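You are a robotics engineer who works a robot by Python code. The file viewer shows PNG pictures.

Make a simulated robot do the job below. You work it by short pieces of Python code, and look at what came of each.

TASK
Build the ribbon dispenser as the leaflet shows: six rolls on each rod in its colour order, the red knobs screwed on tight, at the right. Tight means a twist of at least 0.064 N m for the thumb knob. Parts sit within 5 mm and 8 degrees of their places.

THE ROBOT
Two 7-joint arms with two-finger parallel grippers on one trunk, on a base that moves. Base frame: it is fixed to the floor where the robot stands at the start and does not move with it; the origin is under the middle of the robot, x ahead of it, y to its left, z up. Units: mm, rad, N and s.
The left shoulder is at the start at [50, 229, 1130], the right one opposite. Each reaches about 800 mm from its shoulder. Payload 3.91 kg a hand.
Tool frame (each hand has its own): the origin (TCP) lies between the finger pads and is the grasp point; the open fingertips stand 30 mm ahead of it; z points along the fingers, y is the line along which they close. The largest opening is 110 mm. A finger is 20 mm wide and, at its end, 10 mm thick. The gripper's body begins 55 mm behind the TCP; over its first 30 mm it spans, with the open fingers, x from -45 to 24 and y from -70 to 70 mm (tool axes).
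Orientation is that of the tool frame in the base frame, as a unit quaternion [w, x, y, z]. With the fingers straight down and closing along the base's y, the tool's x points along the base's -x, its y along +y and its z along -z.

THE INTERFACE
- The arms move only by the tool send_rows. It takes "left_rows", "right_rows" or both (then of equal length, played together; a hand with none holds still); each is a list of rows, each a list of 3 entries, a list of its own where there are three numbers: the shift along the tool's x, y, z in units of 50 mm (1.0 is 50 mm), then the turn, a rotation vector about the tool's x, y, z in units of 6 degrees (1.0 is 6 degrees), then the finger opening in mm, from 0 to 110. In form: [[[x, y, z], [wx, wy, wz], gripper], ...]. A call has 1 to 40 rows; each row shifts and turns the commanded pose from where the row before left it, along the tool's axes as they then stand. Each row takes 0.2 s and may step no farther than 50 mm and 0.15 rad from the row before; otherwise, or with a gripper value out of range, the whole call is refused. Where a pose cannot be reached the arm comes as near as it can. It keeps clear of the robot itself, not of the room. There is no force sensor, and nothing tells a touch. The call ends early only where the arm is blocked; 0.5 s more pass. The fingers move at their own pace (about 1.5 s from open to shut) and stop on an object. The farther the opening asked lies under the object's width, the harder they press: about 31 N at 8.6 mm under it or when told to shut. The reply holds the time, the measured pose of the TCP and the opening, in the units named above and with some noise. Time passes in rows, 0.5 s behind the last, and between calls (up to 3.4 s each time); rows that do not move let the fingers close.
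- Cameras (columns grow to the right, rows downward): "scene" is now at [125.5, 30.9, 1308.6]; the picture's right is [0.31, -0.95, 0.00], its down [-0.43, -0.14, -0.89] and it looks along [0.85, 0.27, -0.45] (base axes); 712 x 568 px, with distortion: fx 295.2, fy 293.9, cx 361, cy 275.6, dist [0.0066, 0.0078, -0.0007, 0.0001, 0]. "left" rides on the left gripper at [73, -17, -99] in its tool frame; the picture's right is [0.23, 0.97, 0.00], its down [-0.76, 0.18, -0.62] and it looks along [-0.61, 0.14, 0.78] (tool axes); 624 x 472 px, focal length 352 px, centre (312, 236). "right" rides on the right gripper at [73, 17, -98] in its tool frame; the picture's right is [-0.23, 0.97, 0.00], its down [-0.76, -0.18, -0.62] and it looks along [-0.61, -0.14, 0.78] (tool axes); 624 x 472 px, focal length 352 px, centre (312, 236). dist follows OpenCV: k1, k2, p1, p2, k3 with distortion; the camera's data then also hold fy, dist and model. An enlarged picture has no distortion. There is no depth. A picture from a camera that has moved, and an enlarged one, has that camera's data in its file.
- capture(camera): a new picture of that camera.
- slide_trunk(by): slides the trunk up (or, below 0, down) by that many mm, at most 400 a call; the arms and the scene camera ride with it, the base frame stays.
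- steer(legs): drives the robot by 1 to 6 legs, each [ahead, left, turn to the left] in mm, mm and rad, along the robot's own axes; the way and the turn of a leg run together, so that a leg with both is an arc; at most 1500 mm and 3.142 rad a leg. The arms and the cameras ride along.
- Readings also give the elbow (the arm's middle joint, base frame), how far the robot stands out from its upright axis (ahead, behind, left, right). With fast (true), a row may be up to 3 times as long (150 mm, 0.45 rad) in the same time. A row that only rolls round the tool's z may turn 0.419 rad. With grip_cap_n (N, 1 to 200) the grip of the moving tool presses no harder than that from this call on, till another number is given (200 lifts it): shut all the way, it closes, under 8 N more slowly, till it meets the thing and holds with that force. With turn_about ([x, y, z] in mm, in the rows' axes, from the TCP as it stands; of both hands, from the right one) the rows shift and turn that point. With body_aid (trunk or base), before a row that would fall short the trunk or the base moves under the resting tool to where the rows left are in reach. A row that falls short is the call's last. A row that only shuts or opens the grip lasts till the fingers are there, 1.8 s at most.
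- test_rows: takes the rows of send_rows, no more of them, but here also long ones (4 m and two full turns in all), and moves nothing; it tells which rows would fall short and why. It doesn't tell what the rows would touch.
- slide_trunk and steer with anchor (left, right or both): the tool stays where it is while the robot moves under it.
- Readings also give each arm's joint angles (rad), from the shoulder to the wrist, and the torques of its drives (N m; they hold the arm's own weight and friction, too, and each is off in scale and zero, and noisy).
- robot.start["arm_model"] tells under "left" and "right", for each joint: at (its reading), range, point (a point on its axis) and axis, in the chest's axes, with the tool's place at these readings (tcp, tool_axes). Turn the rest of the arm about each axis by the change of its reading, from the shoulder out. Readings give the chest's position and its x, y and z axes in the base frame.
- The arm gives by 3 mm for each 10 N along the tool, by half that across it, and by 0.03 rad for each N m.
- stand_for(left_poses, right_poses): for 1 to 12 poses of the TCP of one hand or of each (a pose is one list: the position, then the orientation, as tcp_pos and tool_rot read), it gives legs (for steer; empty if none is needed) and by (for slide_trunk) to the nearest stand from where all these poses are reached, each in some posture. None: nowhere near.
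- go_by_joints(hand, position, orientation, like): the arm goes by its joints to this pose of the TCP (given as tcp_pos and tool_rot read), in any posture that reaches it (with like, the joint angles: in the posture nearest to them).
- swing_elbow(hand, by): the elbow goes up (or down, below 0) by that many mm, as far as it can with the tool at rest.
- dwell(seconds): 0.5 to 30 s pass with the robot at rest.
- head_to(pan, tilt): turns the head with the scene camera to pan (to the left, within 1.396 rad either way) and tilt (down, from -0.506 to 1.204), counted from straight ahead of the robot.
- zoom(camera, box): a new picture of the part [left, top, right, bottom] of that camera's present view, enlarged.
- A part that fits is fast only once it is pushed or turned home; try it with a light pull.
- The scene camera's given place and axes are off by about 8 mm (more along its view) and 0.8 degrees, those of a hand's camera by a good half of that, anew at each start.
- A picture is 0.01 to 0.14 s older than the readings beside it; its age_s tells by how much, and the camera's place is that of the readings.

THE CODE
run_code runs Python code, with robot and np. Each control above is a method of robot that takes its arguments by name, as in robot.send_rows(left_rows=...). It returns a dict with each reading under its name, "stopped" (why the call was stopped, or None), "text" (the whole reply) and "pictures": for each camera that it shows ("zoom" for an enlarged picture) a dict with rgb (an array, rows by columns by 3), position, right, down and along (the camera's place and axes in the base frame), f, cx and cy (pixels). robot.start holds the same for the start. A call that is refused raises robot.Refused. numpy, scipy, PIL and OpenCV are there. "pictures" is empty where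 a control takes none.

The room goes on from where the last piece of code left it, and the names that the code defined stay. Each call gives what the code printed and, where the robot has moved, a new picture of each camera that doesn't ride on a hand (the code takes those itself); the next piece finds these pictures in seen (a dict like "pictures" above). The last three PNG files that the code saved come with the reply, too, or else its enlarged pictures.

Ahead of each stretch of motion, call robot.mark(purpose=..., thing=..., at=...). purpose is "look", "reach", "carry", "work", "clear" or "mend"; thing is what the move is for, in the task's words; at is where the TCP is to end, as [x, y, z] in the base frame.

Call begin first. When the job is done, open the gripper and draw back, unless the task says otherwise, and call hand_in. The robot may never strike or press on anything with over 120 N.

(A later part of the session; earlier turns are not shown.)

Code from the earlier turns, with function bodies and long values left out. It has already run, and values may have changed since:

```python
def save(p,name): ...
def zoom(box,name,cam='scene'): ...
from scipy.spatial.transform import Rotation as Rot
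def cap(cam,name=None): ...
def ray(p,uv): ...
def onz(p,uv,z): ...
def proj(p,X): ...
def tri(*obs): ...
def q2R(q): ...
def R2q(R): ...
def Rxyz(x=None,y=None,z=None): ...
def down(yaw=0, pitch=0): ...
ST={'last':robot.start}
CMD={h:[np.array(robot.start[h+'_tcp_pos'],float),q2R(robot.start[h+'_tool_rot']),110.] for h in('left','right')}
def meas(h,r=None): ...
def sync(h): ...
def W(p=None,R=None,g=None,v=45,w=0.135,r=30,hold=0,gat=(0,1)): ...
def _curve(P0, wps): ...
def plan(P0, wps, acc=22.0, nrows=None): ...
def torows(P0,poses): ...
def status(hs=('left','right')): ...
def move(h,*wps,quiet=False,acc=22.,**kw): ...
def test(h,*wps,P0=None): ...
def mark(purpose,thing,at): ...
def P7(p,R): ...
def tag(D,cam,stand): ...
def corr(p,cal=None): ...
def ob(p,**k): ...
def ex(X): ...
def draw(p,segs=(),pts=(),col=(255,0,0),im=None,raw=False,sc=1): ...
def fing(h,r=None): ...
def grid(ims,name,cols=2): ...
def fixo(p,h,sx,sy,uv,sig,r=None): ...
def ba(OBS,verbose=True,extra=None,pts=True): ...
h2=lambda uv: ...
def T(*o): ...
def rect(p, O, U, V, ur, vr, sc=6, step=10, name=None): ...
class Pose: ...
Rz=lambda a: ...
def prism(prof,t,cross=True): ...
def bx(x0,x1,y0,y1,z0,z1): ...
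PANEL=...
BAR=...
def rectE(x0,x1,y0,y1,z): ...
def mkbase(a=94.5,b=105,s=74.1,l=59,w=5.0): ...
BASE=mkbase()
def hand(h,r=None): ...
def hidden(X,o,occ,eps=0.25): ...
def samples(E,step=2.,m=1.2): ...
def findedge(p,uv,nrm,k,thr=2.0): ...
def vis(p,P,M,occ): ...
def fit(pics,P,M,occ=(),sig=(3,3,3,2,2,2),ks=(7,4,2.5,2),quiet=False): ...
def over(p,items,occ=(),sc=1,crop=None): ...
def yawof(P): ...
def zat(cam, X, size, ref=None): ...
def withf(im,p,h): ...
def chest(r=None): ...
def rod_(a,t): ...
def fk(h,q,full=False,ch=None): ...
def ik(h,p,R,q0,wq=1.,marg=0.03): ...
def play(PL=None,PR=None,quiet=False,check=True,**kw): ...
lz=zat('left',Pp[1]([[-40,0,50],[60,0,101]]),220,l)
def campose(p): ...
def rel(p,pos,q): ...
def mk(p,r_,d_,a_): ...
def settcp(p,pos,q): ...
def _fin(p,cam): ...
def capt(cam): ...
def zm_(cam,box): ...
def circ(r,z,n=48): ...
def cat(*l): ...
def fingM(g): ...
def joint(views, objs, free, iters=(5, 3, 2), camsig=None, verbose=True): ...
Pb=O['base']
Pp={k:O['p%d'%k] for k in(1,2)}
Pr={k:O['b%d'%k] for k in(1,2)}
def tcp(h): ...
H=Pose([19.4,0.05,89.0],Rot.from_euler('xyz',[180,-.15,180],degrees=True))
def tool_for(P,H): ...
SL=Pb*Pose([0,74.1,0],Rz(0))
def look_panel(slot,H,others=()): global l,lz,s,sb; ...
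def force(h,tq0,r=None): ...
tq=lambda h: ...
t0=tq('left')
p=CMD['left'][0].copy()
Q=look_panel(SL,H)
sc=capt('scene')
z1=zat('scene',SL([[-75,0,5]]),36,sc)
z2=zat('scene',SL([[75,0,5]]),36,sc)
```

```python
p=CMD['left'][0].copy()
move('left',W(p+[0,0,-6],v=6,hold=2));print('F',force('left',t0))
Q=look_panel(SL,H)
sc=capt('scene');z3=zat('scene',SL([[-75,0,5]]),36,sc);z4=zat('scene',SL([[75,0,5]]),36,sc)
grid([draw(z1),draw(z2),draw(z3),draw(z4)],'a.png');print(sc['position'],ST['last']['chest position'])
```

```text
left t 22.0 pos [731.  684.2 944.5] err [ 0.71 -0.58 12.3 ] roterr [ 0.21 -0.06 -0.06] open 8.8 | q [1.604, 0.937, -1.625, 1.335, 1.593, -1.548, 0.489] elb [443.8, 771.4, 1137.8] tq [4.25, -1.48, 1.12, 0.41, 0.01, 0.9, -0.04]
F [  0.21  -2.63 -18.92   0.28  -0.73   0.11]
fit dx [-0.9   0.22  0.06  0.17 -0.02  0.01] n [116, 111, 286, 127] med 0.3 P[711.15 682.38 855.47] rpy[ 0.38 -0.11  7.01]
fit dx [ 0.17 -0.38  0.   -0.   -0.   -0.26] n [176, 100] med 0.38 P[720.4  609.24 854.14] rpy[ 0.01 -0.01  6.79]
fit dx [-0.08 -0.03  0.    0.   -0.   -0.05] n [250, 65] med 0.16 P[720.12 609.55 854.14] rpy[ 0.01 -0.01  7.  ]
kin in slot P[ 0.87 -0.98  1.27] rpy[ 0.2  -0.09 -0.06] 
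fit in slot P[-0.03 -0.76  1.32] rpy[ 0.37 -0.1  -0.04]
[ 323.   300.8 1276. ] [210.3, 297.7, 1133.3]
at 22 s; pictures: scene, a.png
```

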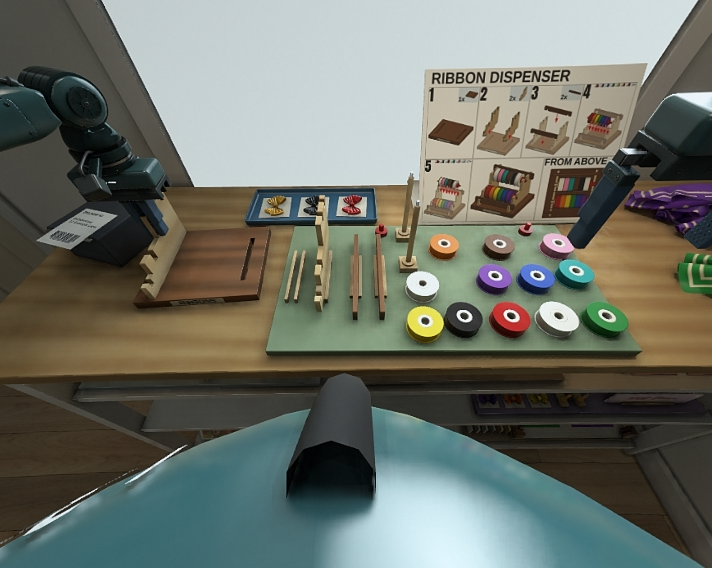

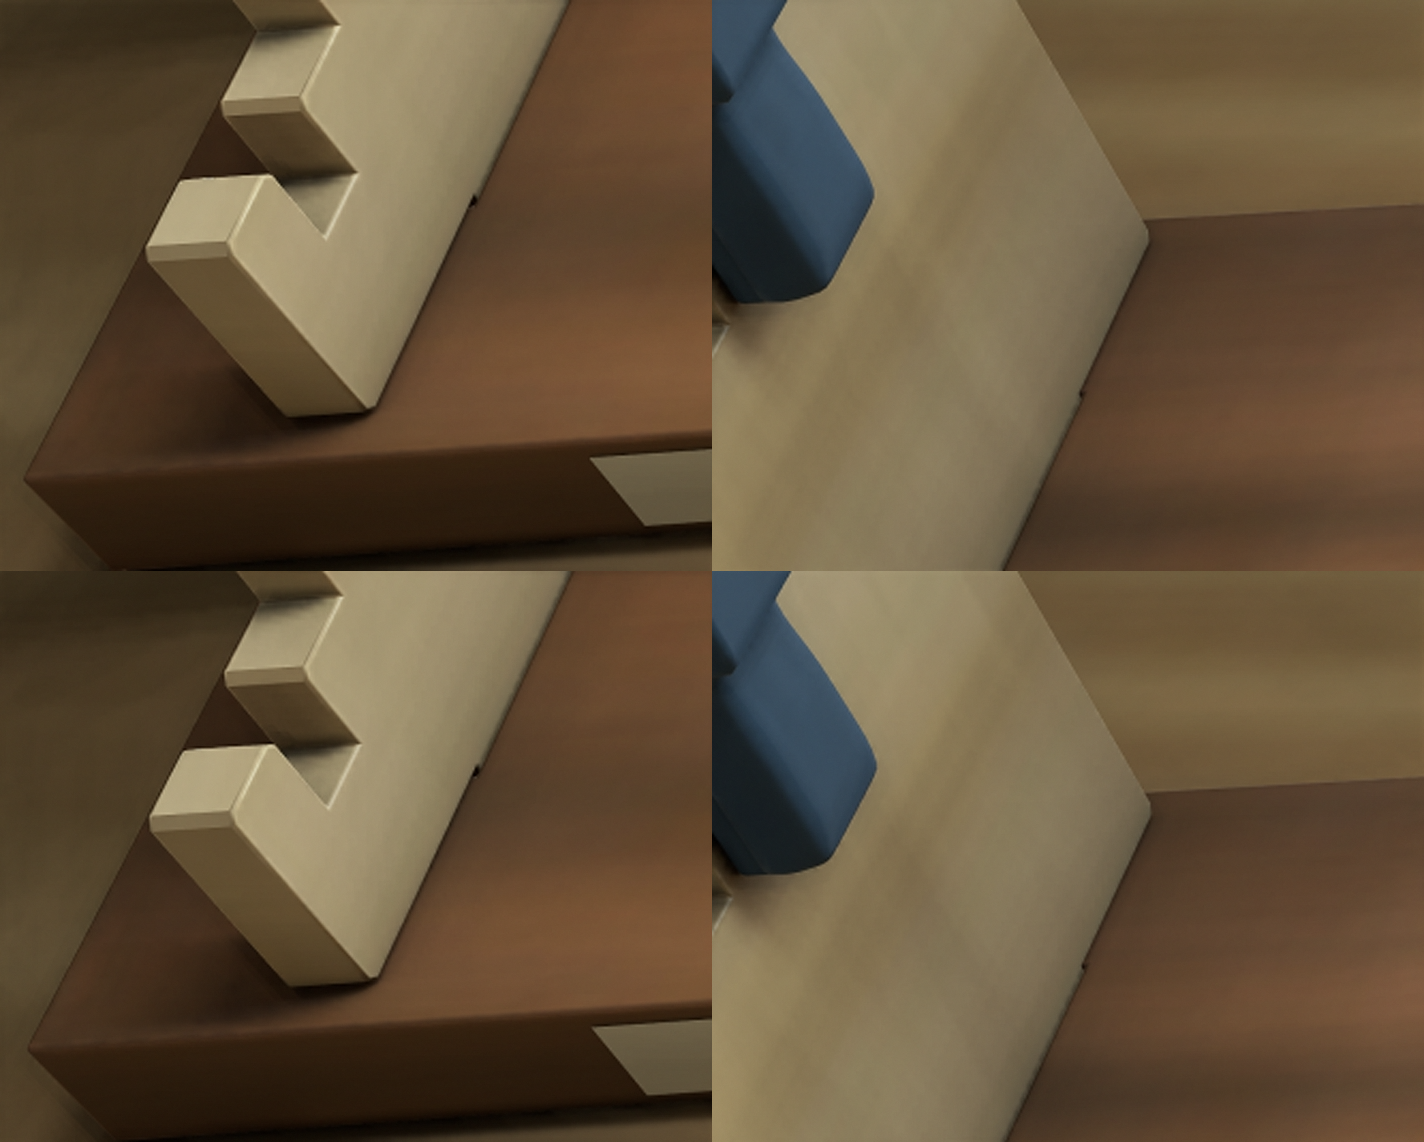

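```python
p=CMD['left'][0].copy();p[2]=944.5+2.5
mark('work','side panel',p)
move('left',W(p,v=8,hold=2));print('F',force('left',t0))
Q2=look_panel(SL,H)
sc=capt('scene');z3=zat('scene',SL([[-75,0,5]]),36,sc);z4=zat('scene',SL([[75,0,5]]),36,sc)
grid([draw(z1),draw(z2),draw(z3),draw(z4)],'a.png');print(sc['position'],ST['last']['chest position'])
```

```text
left t 22.9 pos [731.4 685.7 947. ] err [1.11 0.92 0.  ] roterr [ 0.12 -0.41  0.06] open 8.8 | q [1.611, 0.946, -1.618, 1.349, 1.592, -1.555, 0.492] elb [443.4, 774.3, 1137.6] tq [12.71, -1.11, 6.21, -0.77, -0.11, 0.36, -0.11]
F [ 3.6  -0.25 -0.46  0.12  0.38  0.04]
fit dx [-1.26  0.18  0.78  0.2   0.09 -0.09] n [133, 145, 241, 83] med 0.35 P[711.74 683.6  858.58] rpy[ 0.28 -0.34  7.02]
fit dx [ 0.84  0.04 -0.   -0.   -0.    0.47] n [170, 94] med 0.4 P[721.02 609.74 854.14] rpy[ 0.01 -0.01  7.53]
fit dx [ 0.22  0.27  0.    0.   -0.   -0.17] n [228, 58] med 0.21 P[720.37 609.89 854.14] rpy[ 0.01 -0.01  6.88]
kin in slot P[1.97 0.21 3.66] rpy[ 0.07 -0.42  0.06] 
fit in slot P[0.71 0.39 4.43] rpy[ 0.27 -0.34 -0.04]
[ 324.7  302.  1275.4] [210.1, 298.2, 1132.3]
at 23 s; pictures: scene, a.png
```

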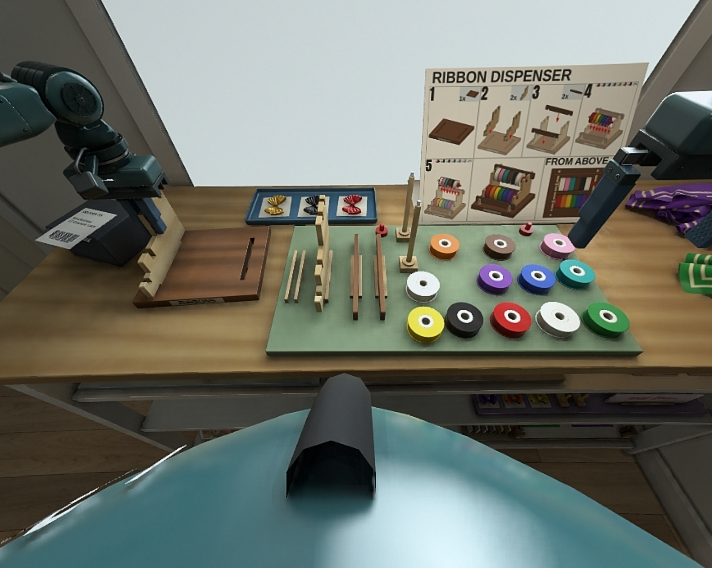

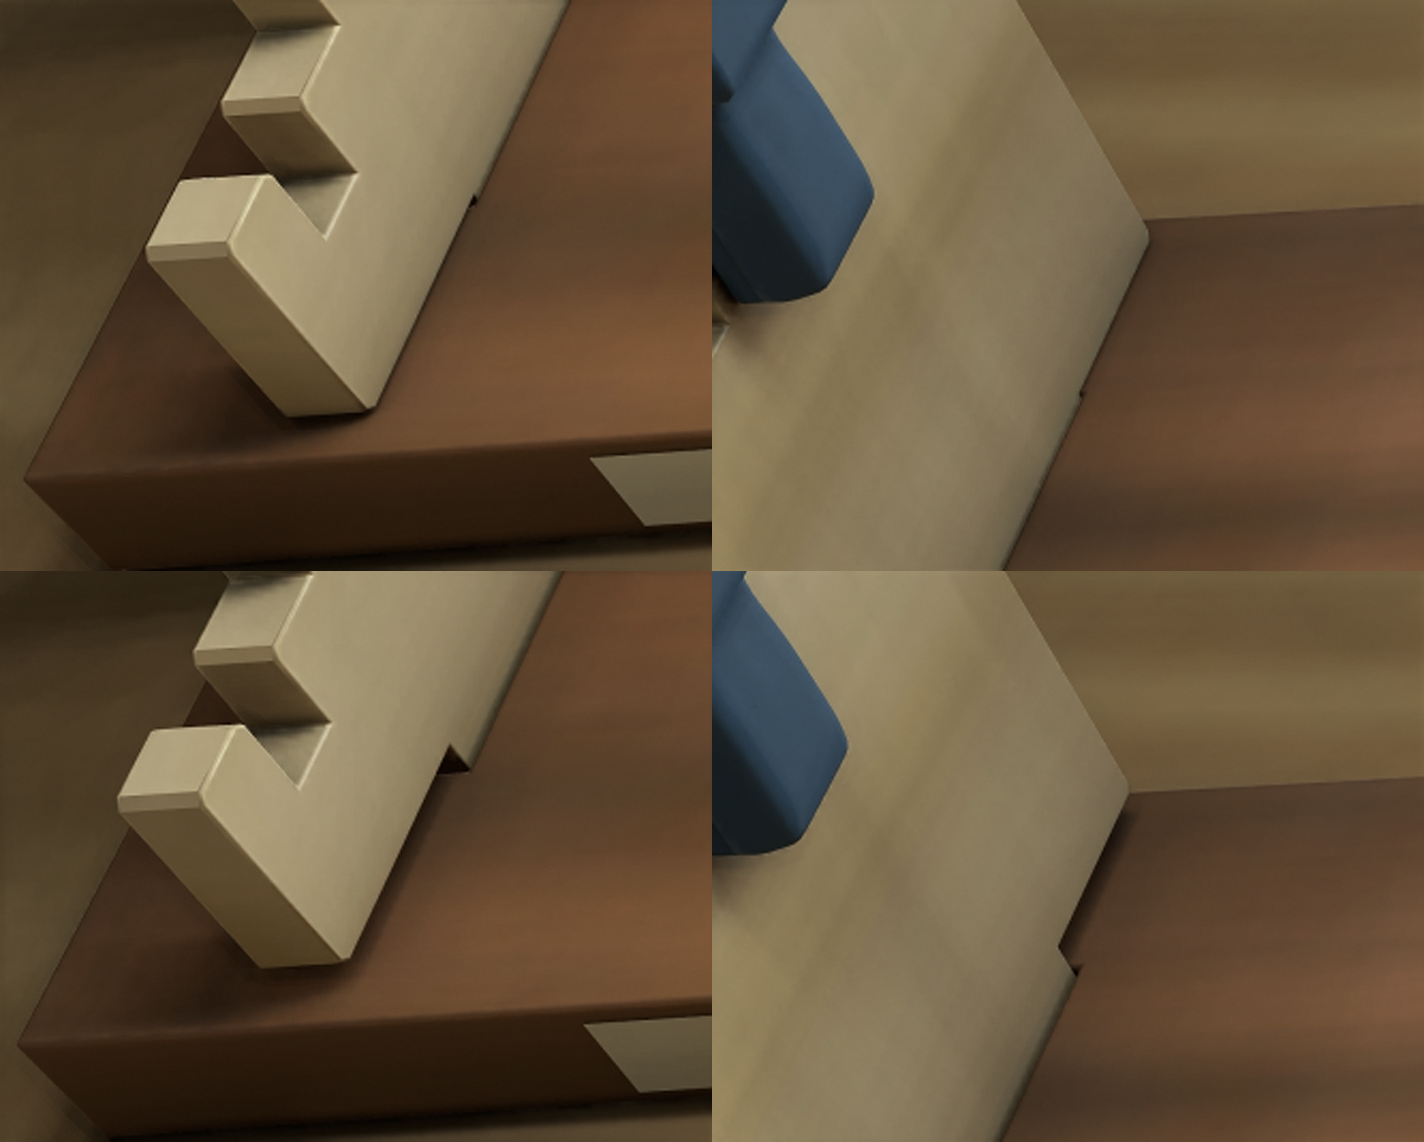

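```python
p=CMD['left'][0].copy();p[2]=943
mark('work','side panel',p)
move('left',W(p,v=6,hold=1),quiet=True)
mark('clear','side panel',p+[0,0,70])
move('left',W(g=30,hold=1),quiet=True)
gp=Pp[2]([19,0,88]);Rg=down(yawof(Pp[2]))
mark('reach','side panel',gp)
move('left',W(p+[0,0,90],v=35,r=30),W(gp+[0,0,85],Rg,r=25),W(gp,v=30,hold=1),W(g=0,hold=1))
l=capt('left');sc=capt('scene');s=zat('scene',Pp[2]([[-90,0,-16],[90,0,130]]),110,sc)
Q=fit([l,s],Pp[2],PANEL,occ=[(Pp[2],dict(B=[bx(-60,60,-12,12,-17,-6)]))],ks=(4,3,2))
print(tcp('left').inv()*Q, Pose(*CMD['left'][:2]).inv()*Q)
sb=zat('scene',Pb([[-95,-105,0],[95,105,100],[-95,105,0],[95,-105,0]]),110,sc)
Pb=Pose([Pb.p[0]-1,Pb.p[1]-.8,855.2],Pb.R);SL=Pb*Pose([0,74.1,0],Rz(0))
Pb=fit([sb],Pb,BASE,occ=[(SL,PANEL)],sig=(3,3,.01,.01,.01,2),ks=(4,3,2));SL=Pb*Pose([0,74.1,0],Rz(0));SR_=Pb*Pose([0,-74.1,0],Rz(0))
PL_=fit([sb],SL,PANEL,occ=[(Pb,BASE)],sig=(2,2,.01,2,.01,1),ks=(4,3,2));print(SL.inv()*PL_)
grid([over(l,[(Q,PANEL)]),over(s,[(Q,PANEL)]),over(sb,[(PL_,PANEL),(Pb,BASE)])],'a.png')
```

```text
left t 27.6 pos [702.  379.7 960.5] err [0.02 0.56 1.04] roterr [-0.11 -0.35  0.1 ] open 8.4 | q [1.653, 0.386, -1.614, 1.508, 1.644, -1.559, 1.127] elb [544.1, 636.8, 1152.5] tq [13.87, 0.46, 5.95, -0.36, 0.08, 0.04, -0.1]
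fit dx [ 1.19  0.51 -0.81 -0.06 -0.62 -0.04] n [79, 216] med 0.34 P[684.11 379.04 870.67] rpy[-0.01 -0.59  2.15]
P[18.44  0.25 89.72] rpy[-179.89    0.25 -179.85] P[17.86  0.59 88.79] rpy[ 179.99    0.59 -179.96]
fit dx [ 0.55  0.27 -0.   -0.    0.   -0.17] n [439] med 0.2 P[719.7  609.13 855.2 ] rpy[ 0.01 -0.01  6.89]
fit dx [ 1.1   0.61  0.   -0.05 -0.    0.03] n [388] med 0.28 P[711.83 683.43 855.21] rpy[-0.05 -0.01  6.92]
P[1.1  0.61 0.  ] rpy[-0.05 -0.    0.03]
at 28 s; pictures: scene, a.png
```

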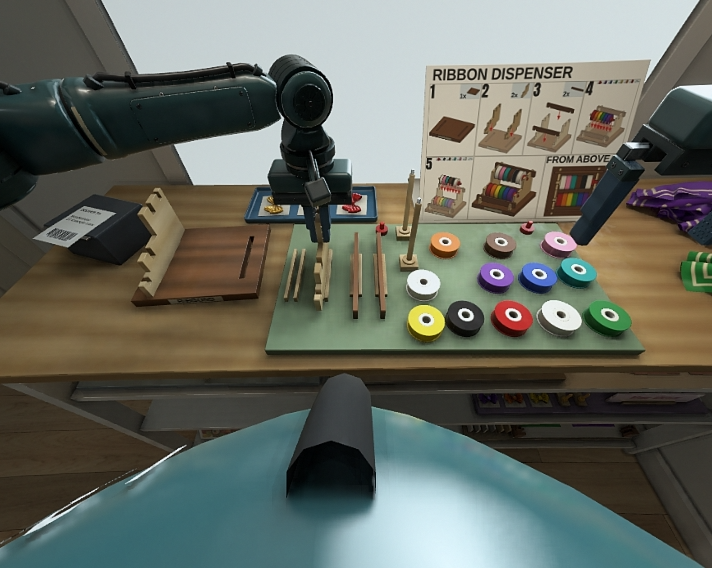

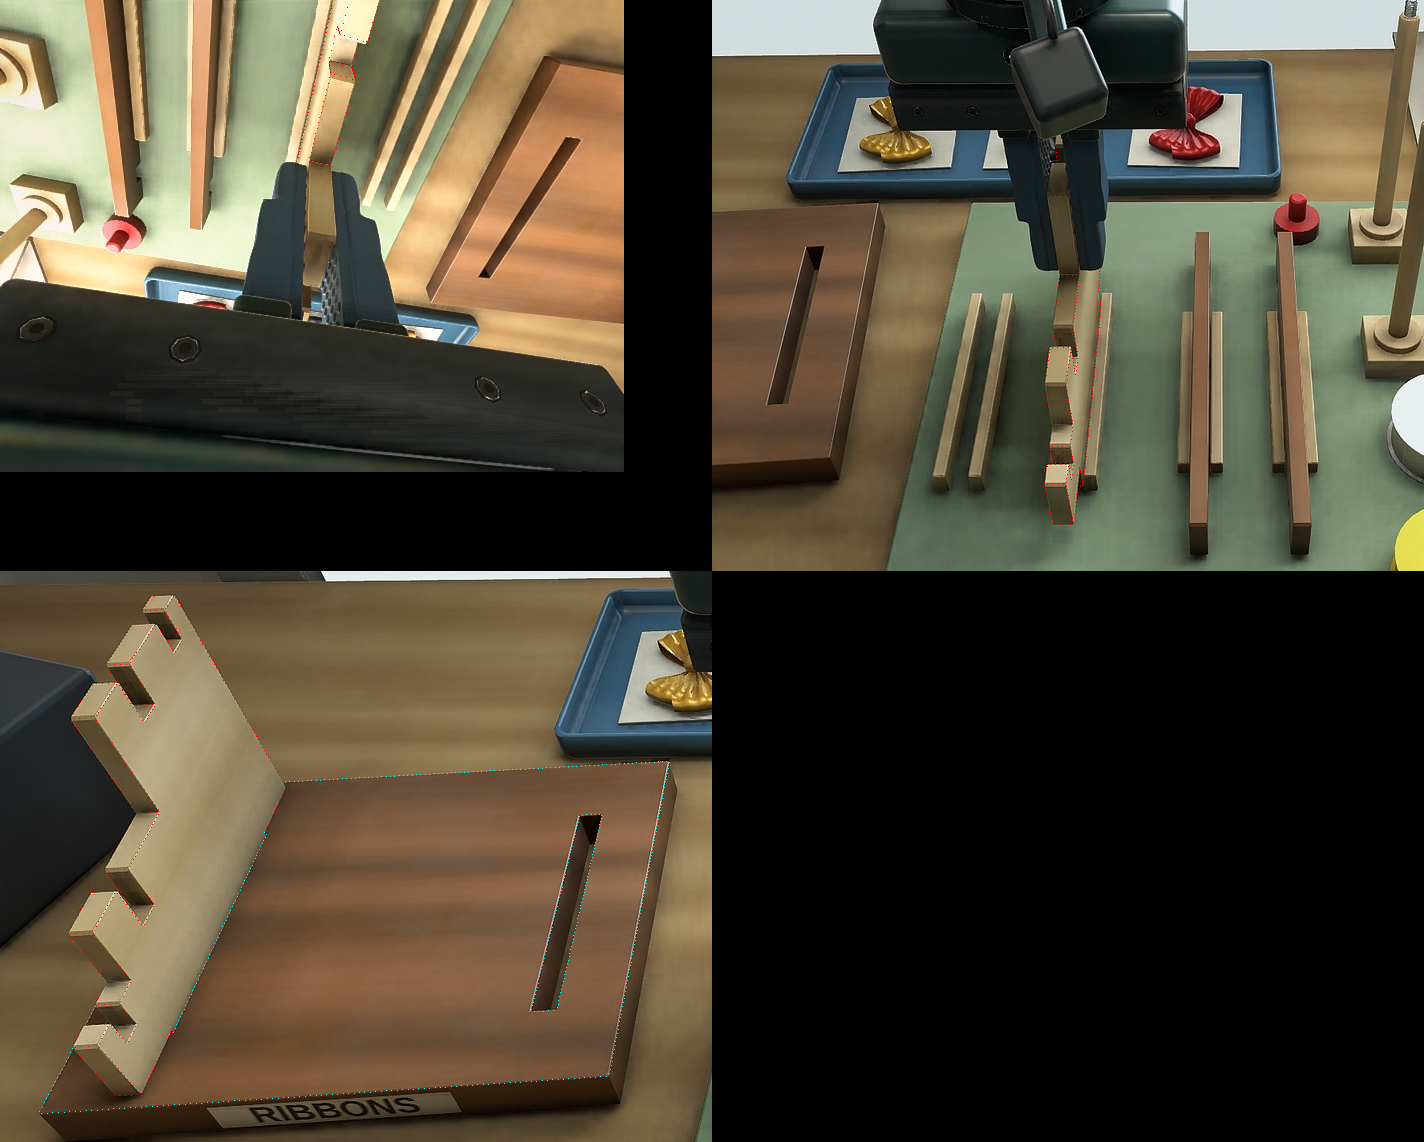

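```python
H=Pose([19.2,0.05,88.8],Rot.from_euler('xyz',[180,0,180],degrees=True))
T1=tool_for(Pose(SR_([0.3,0,21]),SR_.R),H);print(T1)
p0=CMD['left'][0]
mark('carry','side panel',T1.p)
move('left',W(p0+[0,0,42],v=25,r=22),W(T1.p+[0,0,28],T1.R,r=25),W(T1.p,T1.R,v=15,hold=2))
def cmdp(h): return Pose(*CMD[h][:2])
def look_panel(slot,H,others=()):
    global l,s,sb,lz
    l=capt('left');sc=capt('scene');P=tcp('left')*H
    s=zat('scene',P([[-90,0,-25],[90,0,-25],[90,0,100],[-90,0,30]]),100,sc)
    sb=zat('scene',slot([[-70,0,0],[70,0,0]]),70,sc)
    lz=zat('left',slot([[-65,0,0],[65,0,0]]),150,l);S_=Pb.inv()*slot
    for nm,pics in(('hand',[l,lz]),('scene',[s,sb])):
        Q=fit(pics,P,PANEL,occ=[(Pb,BASE),*others],ks=(4,3,2),sig=(2,2,.01,.3,.3,.5),quiet=True)
        Bq=fit(pics,Pb,BASE,occ=[(Q,PANEL),*others],sig=(3,3,.01,.01,.01,2),ks=(4,3,2),quiet=True)
        print(nm,(Bq*S_).inv()*Q)
    print('kin',slot.inv()*P,'cmd',slot.inv()*cmdp('left')*H)
    grid([over(x,[(Q,PANEL),(Bq,BASE),*others]) for x in(l,s,lz,sb)],'a.png');return Q
Q=look_panel(SR_,H,[(PL_,PANEL)])
```

```text
P[747.94 537.84 964.99] rpy[ 179.99    0.01 -173.11]
left t 29.6 pos [748.9 539.  965.8] err [0.96 1.16 0.81] roterr [ 0.34 -0.09 -0.24] open 8.4 | q [1.648, 0.663, -1.614, 1.379, 1.625, -1.585, 0.798] elb [503.5, 710.0, 1148.3] tq [14.15, -0.03, 5.9, 0.09, 0.0, 0.18, -0.01]
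hand P[ 1.14  0.8  21.77] rpy[ 0.35 -0.17 -0.56]
scene P[ 1.68  1.16 21.76] rpy[ 0.18  0.1  -0.29]
kin P[ 1.59  1.63 21.77] rpy[ 0.33 -0.13 -0.24] cmd P[ 0.3 -0.  21. ] rpy[-0.  0. -0.]
at 30 s; pictures: scene, a.png
```

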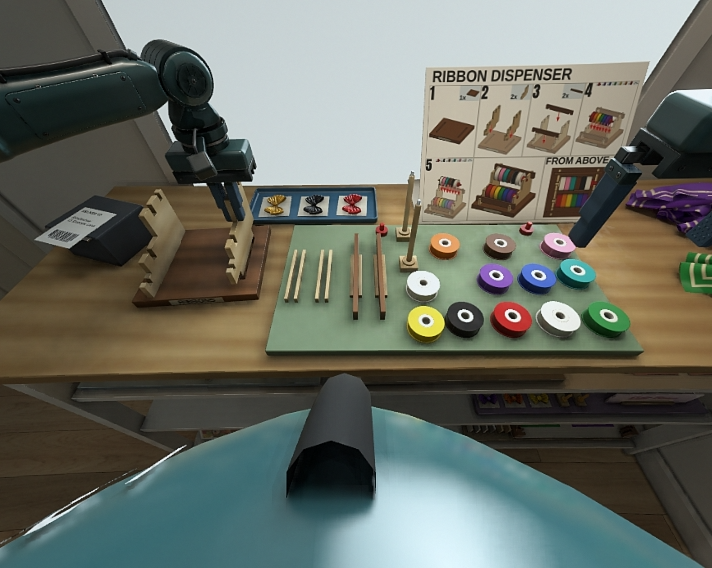

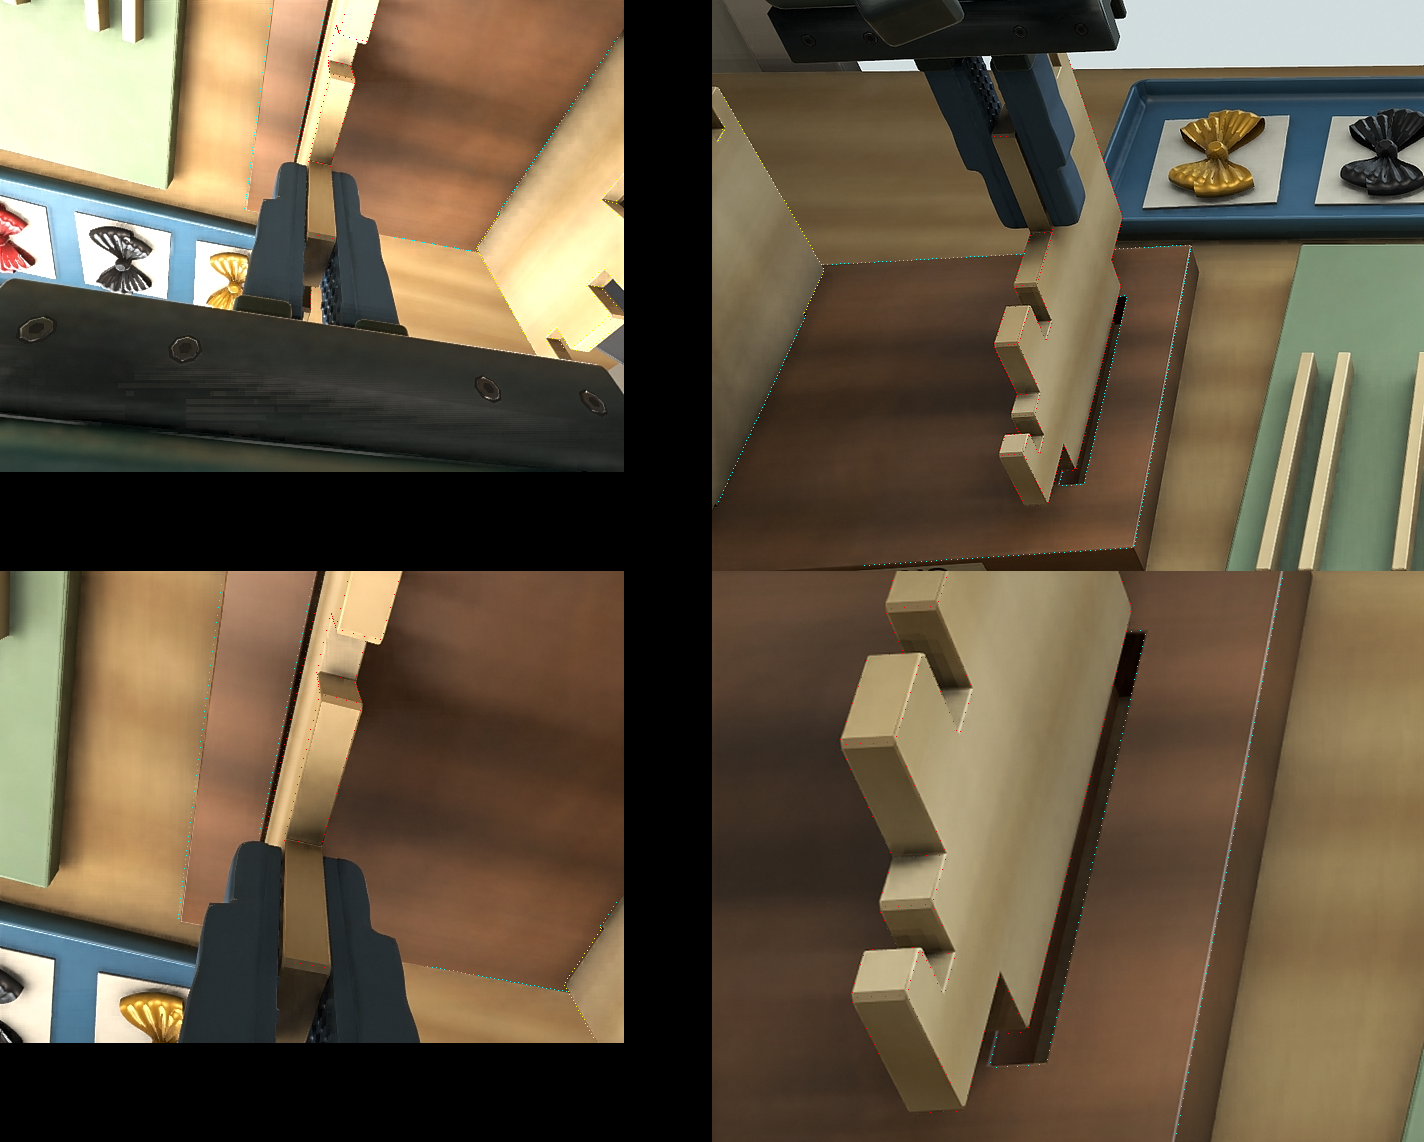

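```python
p=CMD['left'][0]+SR_.R.apply([-1.1,-1.0,0]);Rn=Rz(.33)*CMD['left'][1]
mark('carry','side panel',p+[0,0,-21])
t0=tq('left')
move('left',W(p+[0,0,-2],Rn,v=6,r=1),W(p+[0,0,-11],v=6,hold=1));print('F',force('left',t0))
Q=look_panel(SR_,H,[(PL_,PANEL)])
if abs(meas('left')[0][2]-CMD['left'][0][2])<2.5:
    mark('work','side panel',p+[0,0,-21])
    move('left',W(p+[0,0,-26],v=6,hold=1));print('F',force('left',t0))
    Q=look_panel(SR_,H,[(PL_,PANEL)])
```

```text
left t 30.9 pos [747.7 537.6 955.6] err [0.73 0.89 1.61] roterr [ 0.46 -0.08 -0.11] open 8.4 | q [1.628, 0.66, -1.62, 1.386, 1.611, -1.569, 0.815] elb [501.9, 712.5, 1144.1] tq [15.18, -1.52, 6.47, 0.42, 0.38, 0.4, 0.03]
F [ 1.68 -3.01  1.42  0.15  0.39  0.04]
hand P[-0.78 -0.57 11.57] rpy[ 0.82 -0.16  0.05]
scene P[-0.58 -0.68 11.56] rpy[ 0.6 -0.   0.1]
kin P[ 0.24  0.41 11.57] rpy[ 0.44 -0.14  0.22] cmd P[-0.8  -1.11 10.  ] rpy[0.   0.   0.33]
left t 31.8 pos [749.7 535.8 945. ] err [ 2.73 -0.91  6.01] roterr [ 0.36 -0.32 -0.22] open 8.4 | q [1.607, 0.658, -1.621, 1.382, 1.597, -1.55, 0.815] elb [503.9, 709.0, 1138.7] tq [11.08, -1.08, 4.6, 0.51, 0.35, 0.71, -0.01]
F [ 0.97 -2.17 -6.3  -0.19 -0.01 -0.  ]
hand P[ 0.15 -1.14  0.89] rpy[ 0.41 -0.44 -0.11]
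scene P[ 0.58 -0.84  0.89] rpy[ 0.49 -0.17  0.03]
kin P[ 2.35 -1.78  0.89] rpy[ 0.31 -0.36  0.11] cmd P[-0.8  -1.11 -5.  ] rpy[0.   0.   0.33]
at 32 s; pictures: scene, a.png
```

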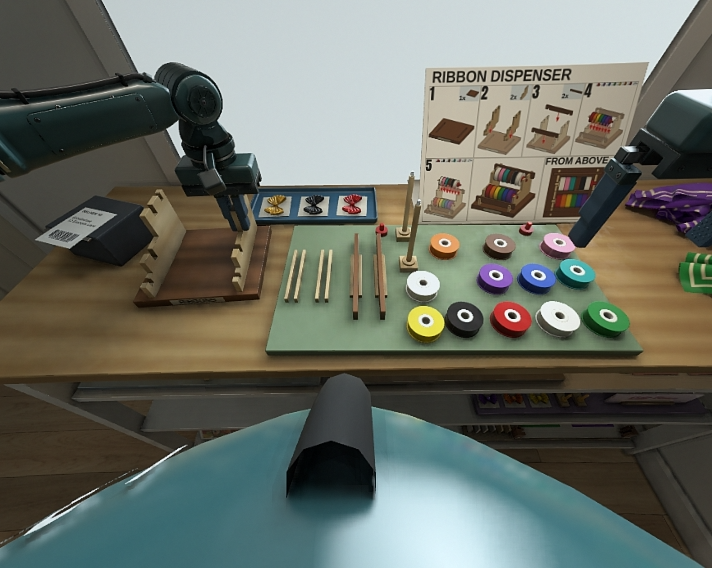

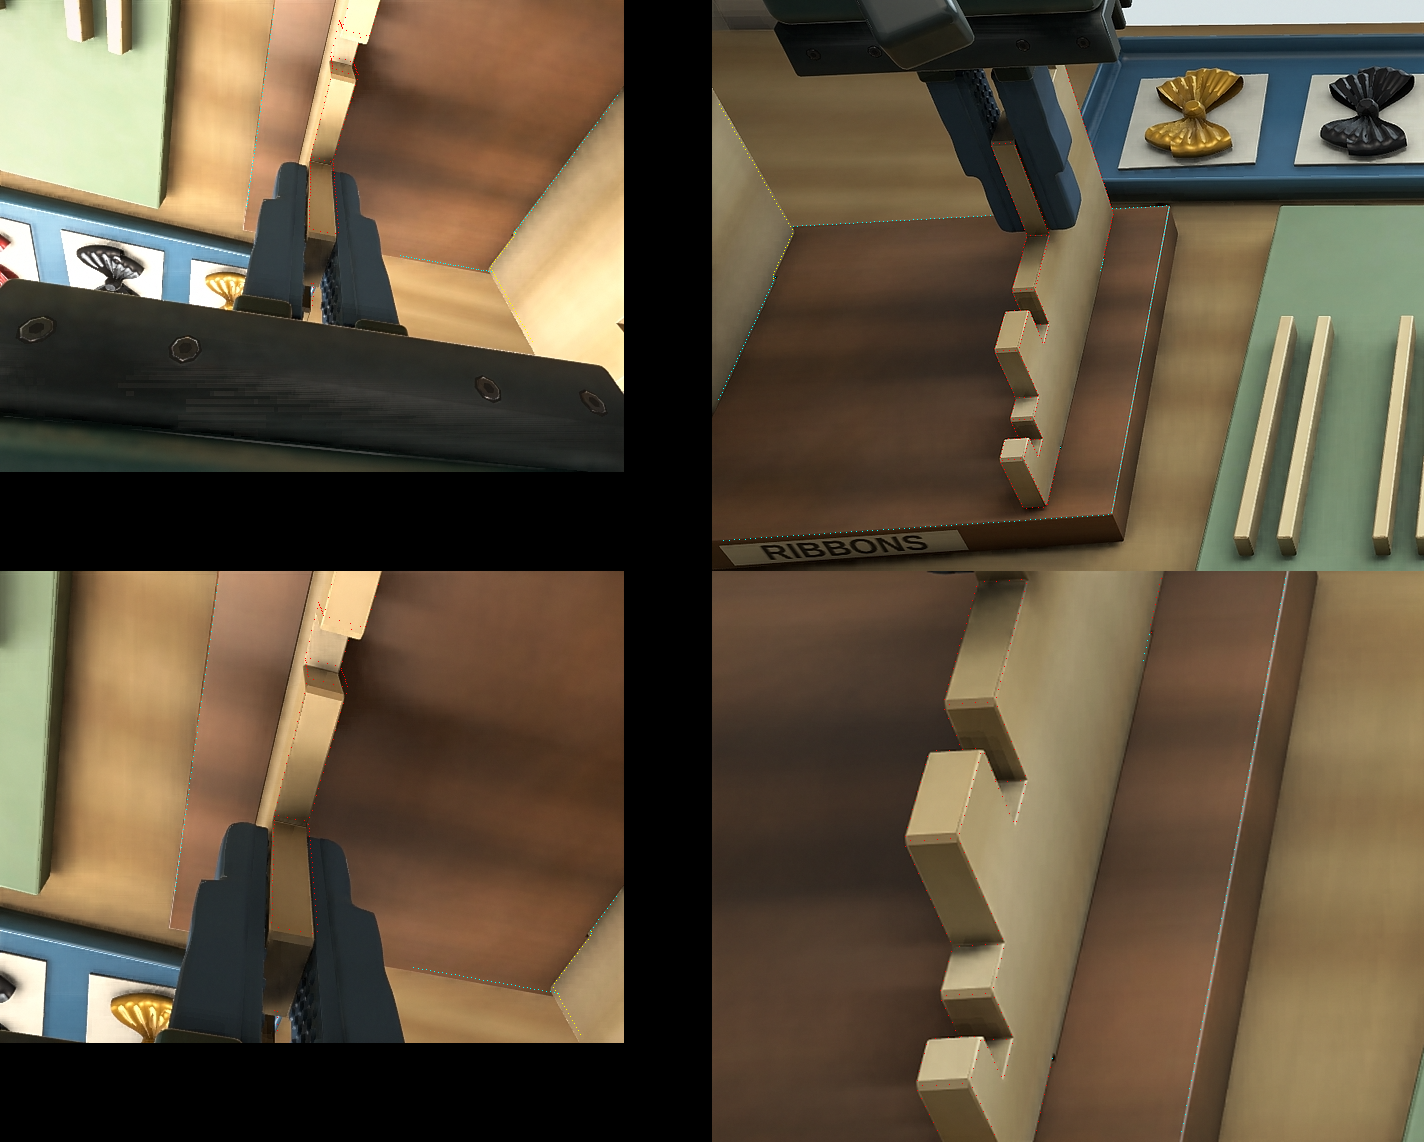

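```python
p=CMD['left'][0]+SR_.R.apply([0.6,1.3,0]);p[2]=943.6
mark('clear','side panel',p+[0,0,70])
move('left',W(p,v=6,hold=1),W(g=26,hold=1),quiet=True)
gb=Pr[1]([-40,0,39]);Rg=down(yawof(Pr[1]));print(gb)
mark('reach','bar',gb)
move('left',W(p+[0,0,82],v=35,r=28),W([700,410,1015],Rg,r=60),W(gb+[0,0,55],Rg,24,r=30),W(gb+[0,0,24],v=20,hold=1))
l=capt('left');sc=capt('scene');s=zat('scene',Pr[1]([[-95,0,0],[95,0,60]]),110,sc)
Q=fit([l],Pr[1],BAR,ks=(5,3,2),sig=(3,3,.01,.01,.01,1));print(tcp('left').inv()*Q)
sb=zat('scene',Pb([[-95,-105,0],[95,105,100],[-95,105,0],[95,-105,0]]),110,sc)
def frame(pics,occ=()):
    global Pb,PL_,PR_
    Pb=fit(pics,Pb,BASE,occ=[(PL_,PANEL),(PR_,PANEL),*occ],sig=(3,3,.01,.01,.01,2),ks=(4,3,2),quiet=True)
    PL_=fit(pics,PL_,PANEL,occ=[(Pb,BASE),(PR_,PANEL),*occ],sig=(2,2,.01,2,.01,1),ks=(4,3,2),quiet=True)
    PR_=fit(pics,PR_,PANEL,occ=[(Pb,BASE),(PL_,PANEL),*occ],sig=(2,2,.01,2,.01,1),ks=(4,3,2),quiet=True)
    print('base',Pb,'\nL',Pb.inv()*PL_,'\nR',Pb.inv()*PR_)
PR_=SR_;frame([sb])
grid([withf(over(l,[(Q,BAR)]),l,'left'),over(s,[(Pr[1],BAR)]),over(sb,[(PL_,PANEL),(Pb,BASE),(PR_,PANEL)])],'a.png')
```

```text
[645.08 318.76 894.77]
left t 35.2 pos [644.3 318.3 919.9] err [-0.78 -0.46  1.13] roterr [ 0.23 -0.22  0.05] open 24.6 | q [1.602, 0.272, -1.667, 1.642, 1.59, -1.484, 1.377] elb [556.2, 603.4, 1135.4] tq [13.07, -0.73, 5.98, -0.02, 0.1, 0.14, -0.05]
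fit dx [ 0.26  0.46  0.   -0.    0.   -0.14] n [167] med 0.27 P[685.2  320.98 855.69] rpy[0.27 0.12 2.11]
P[-40.72   0.79  64.38] rpy[-179.96   -0.35 -179.81]
base P[719.82 608.15 855.2 ] rpy[ 0.01 -0.    6.97] 
L P[ 1.05 74.55  0.  ] rpy[-0.03 -0.    0.04] 
R P[  1.12 -74.1   -0.  ] rpy[ 0.04 -0.   -0.02]
at 35 s; pictures: scene, a.png
```

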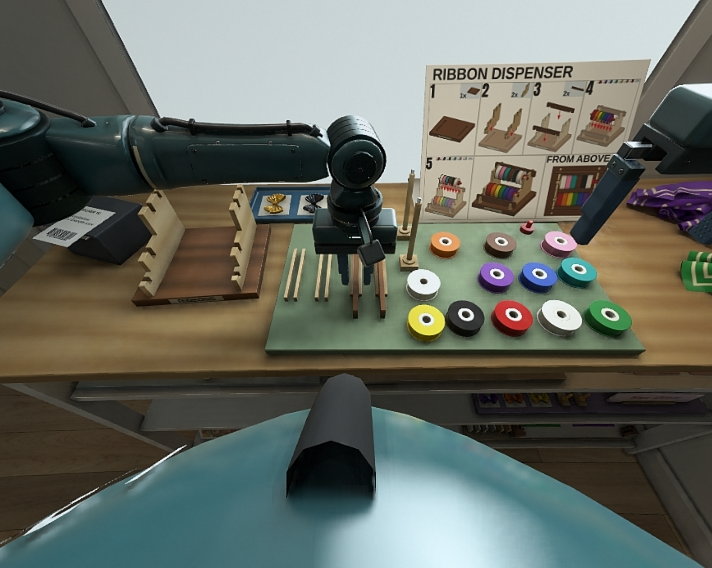

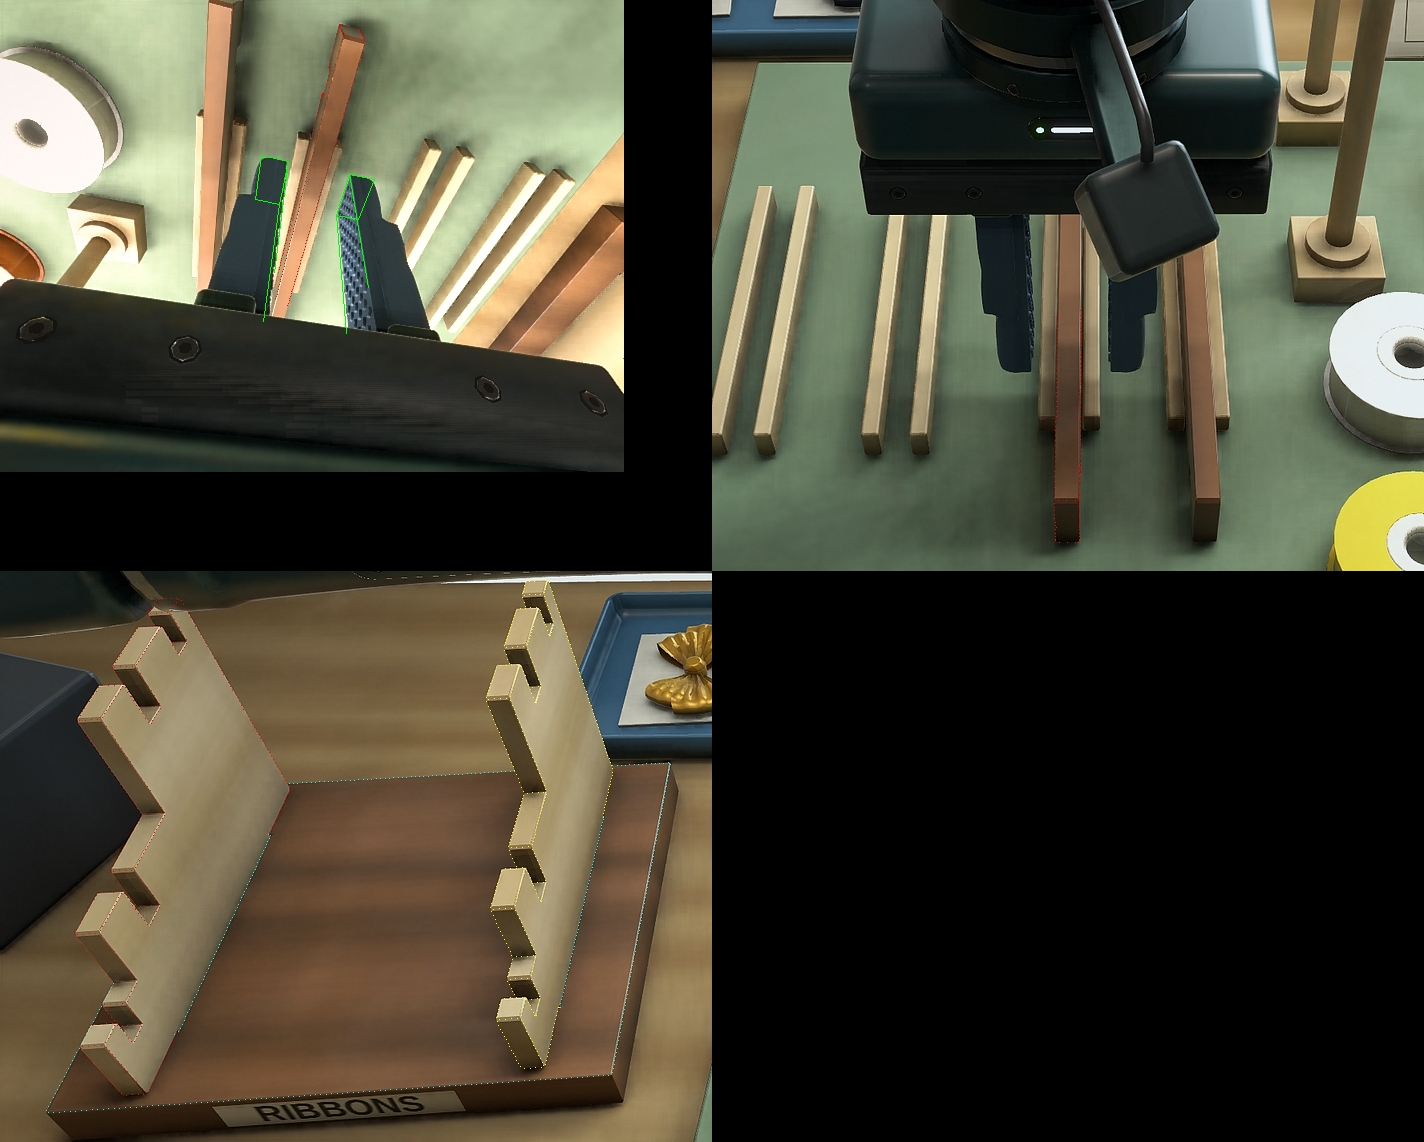

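```python
move('left',W(gb+[0,.4,0],v=20,hold=1),W(g=0,hold=1))
l=capt('left');Q=fit([l],Pr[1],BAR,ks=(5,3,2),sig=(3,3,.01,.01,.01,1));print(tcp('left').inv()*Q,cmdp('left').inv()*Pr[1])
H=Pose([-40.3,0,39.6],Rot.from_euler('xyz',[180,0,180],degrees=True))
def barseat(u,v):
    a=PL_([u-89.5,0,v]);b=PR_([u-89.5,0,v]);d=b-a;return Pose((a+b)/2,Rz(np.degrees(np.arctan2(d[1],d[0]))))
BS=barseat(163.65,79.2);T1=tool_for(Pose(BS([0,0,26]),BS.R),H);print(T1)
p0=CMD['left'][0];y0=yawof(Pr[1]);y1=yawof(BS)
mark('carry','bar',T1.p)
move('left',W(p0+[0,0,70],v=35,r=40),W([700,430,1030],down(y0+(y1-y0)*.3),r=60),W(T1.p+[0,0,28],T1.R,r=22),W(T1.p,v=15,hold=2))
def look_bar(BS,H,others=()):
    global l,s,s1,s2,lz
    l=capt('left');sc=capt('scene');P=tcp('left')*H
    s=zat('scene',BS([[-100,0,-40],[100,0,-40],[-100,0,50],[100,0,50]]),100,sc)
    s1=zat('scene',BS([[74,0,20]]),55,sc);s2=zat('scene',BS([[-74,0,20]]),55,sc)
    lz=zat('left',BS([[-74,0,20]]),200,l)
    for nm,pics in(('hand',[l,lz]),('scene',[s,s1,s2])):
        Q=fit(pics,P,BAR,occ=[(PL_,PANEL),(PR_,PANEL),*others],ks=(5,3,2),sig=(2,2,.01,.3,.3,.5),quiet=True)
        o=[]
        for Pn,Po in((PL_,PR_),(PR_,PL_)):
            try: Pq=fit(pics,Pn,PANEL,occ=[(Q,BAR),(Pb,BASE),(Po,PANEL),*others],sig=(2,2,.01,.01,.01,.05),ks=(5,3,2),quiet=True)
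            except Exception: Pq=Pn
            e=-74.25 if Pn is PL_ else 74.25
            o.append((BS.R.inv().apply(Q([e,0,0])-Pq(Pn.inv()(BS([e,0,0]))))).round(2))
        print(nm,'left end',o[0],'right end',o[1],(BS.inv()*Q))
    print('kin',BS.inv()*P,'cmd',BS.inv()*cmdp('left')*H)
    grid([over(x,[(Q,BAR),(PL_,PANEL),(PR_,PANEL),*others]) for x in(l,s,lz,s1)],'a.png');return Q
Q=look_bar(BS,H)
```

```text
left t 36.5 pos [645.8 318.4 894.4] err [ 0.72 -0.76 -0.37] roterr [ 0.12 -0.34 -0.06] open 21.1 | q [1.569, 0.272, -1.703, 1.635, 1.555, -1.438, 1.37] elb [557.6, 604.5, 1122.0] tq [12.77, 0.86, 5.53, -0.17, 0.04, -0.22, -0.11]
fit dx [ 0.8  -0.29  0.   -0.   -0.    0.23] n [153] med 0.28 P[685.77 320.25 855.68] rpy[0.27 0.12 2.47]
P[-39.77   0.26  38.96] rpy[-179.84   -0.46  179.7 ] P[-39.91  -0.22  39.08] rpy[-179.73   -0.12  180.  ]
P[ 789.55  657.5  1000.01] rpy[180.   0.  97.]
left t 40.2 pos [ 789.4  658.2 1001.4] err [-0.15  0.7   1.39] roterr [ 0.1  -0.24 -0.02] open 6.8 | q [1.689, 0.688, -1.574, 0.988, 1.607, -1.679, -1.18] elb [499.3, 717.7, 1159.0] tq [14.68, -1.32, 4.92, 0.18, 0.03, 0.12, -0.03]
hand left end [-1.68  1.05 27.41] right end [-1.06  0.42 27.28] P[-1.46 -0.11 27.35] rpy[0.66 0.05 0.09]
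scene left end [-1.22  1.91 27.74] right end [-1.44  1.45 26.97] P[-1.37  1.78 27.35] rpy[ 0.21  0.3  -0.24]
kin P[-0.76  0.09 27.35] rpy[ 0.25  0.07 -0.02] cmd P[ 0.  0. 26.] rpy[0. 0. 0.]
at 40 s; pictures: scene, a.png
```

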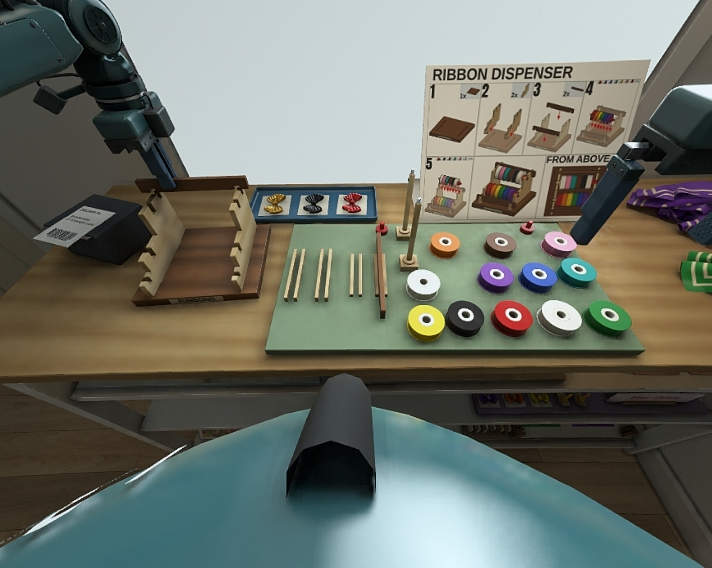

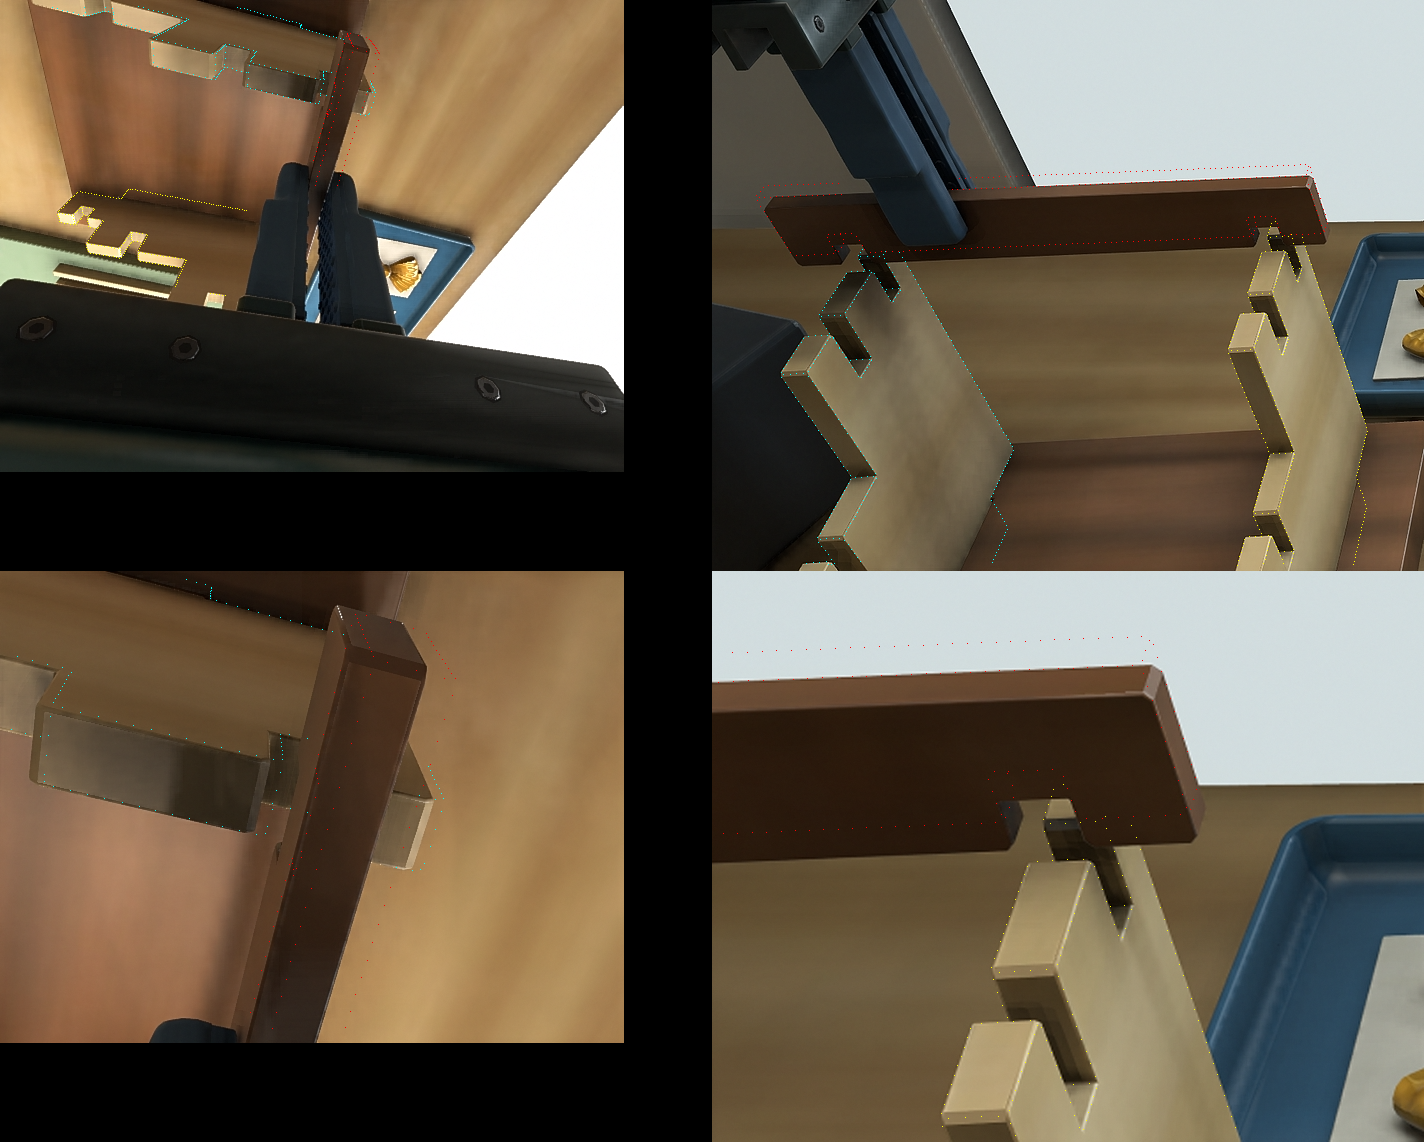

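```python
P=tcp('left')*H
Q=fit([l,lz,s,s1,s2],P.add(np.array([0,0,-5,0,0,0])),BAR,occ=[(PL_,PANEL),(PR_,PANEL)],ks=(9,6,4,3,2),sig=(2,2,4,1,1.5,.7))
print(tcp('left').inv()*Q,BS.inv()*Q)
grid([over(x,[(Q,BAR),(PL_,PANEL),(PR_,PANEL)]) for x in(s2,s,lz,s1)],'a.png')
```

```text
fit dx [-0.33  0.19  1.52  0.42  0.45  0.14] n [78, 61, 241, 81, 48] med 0.31 P[794.61 618.62 958.27] rpy[  0.66   0.51 -82.88]
P[-39.97   0.19  43.08] rpy[-179.58   -0.44  179.86] P[-1.1   0.29 23.86] rpy[0.66 0.51 0.12]
at 40 s; pictures: a.png
```

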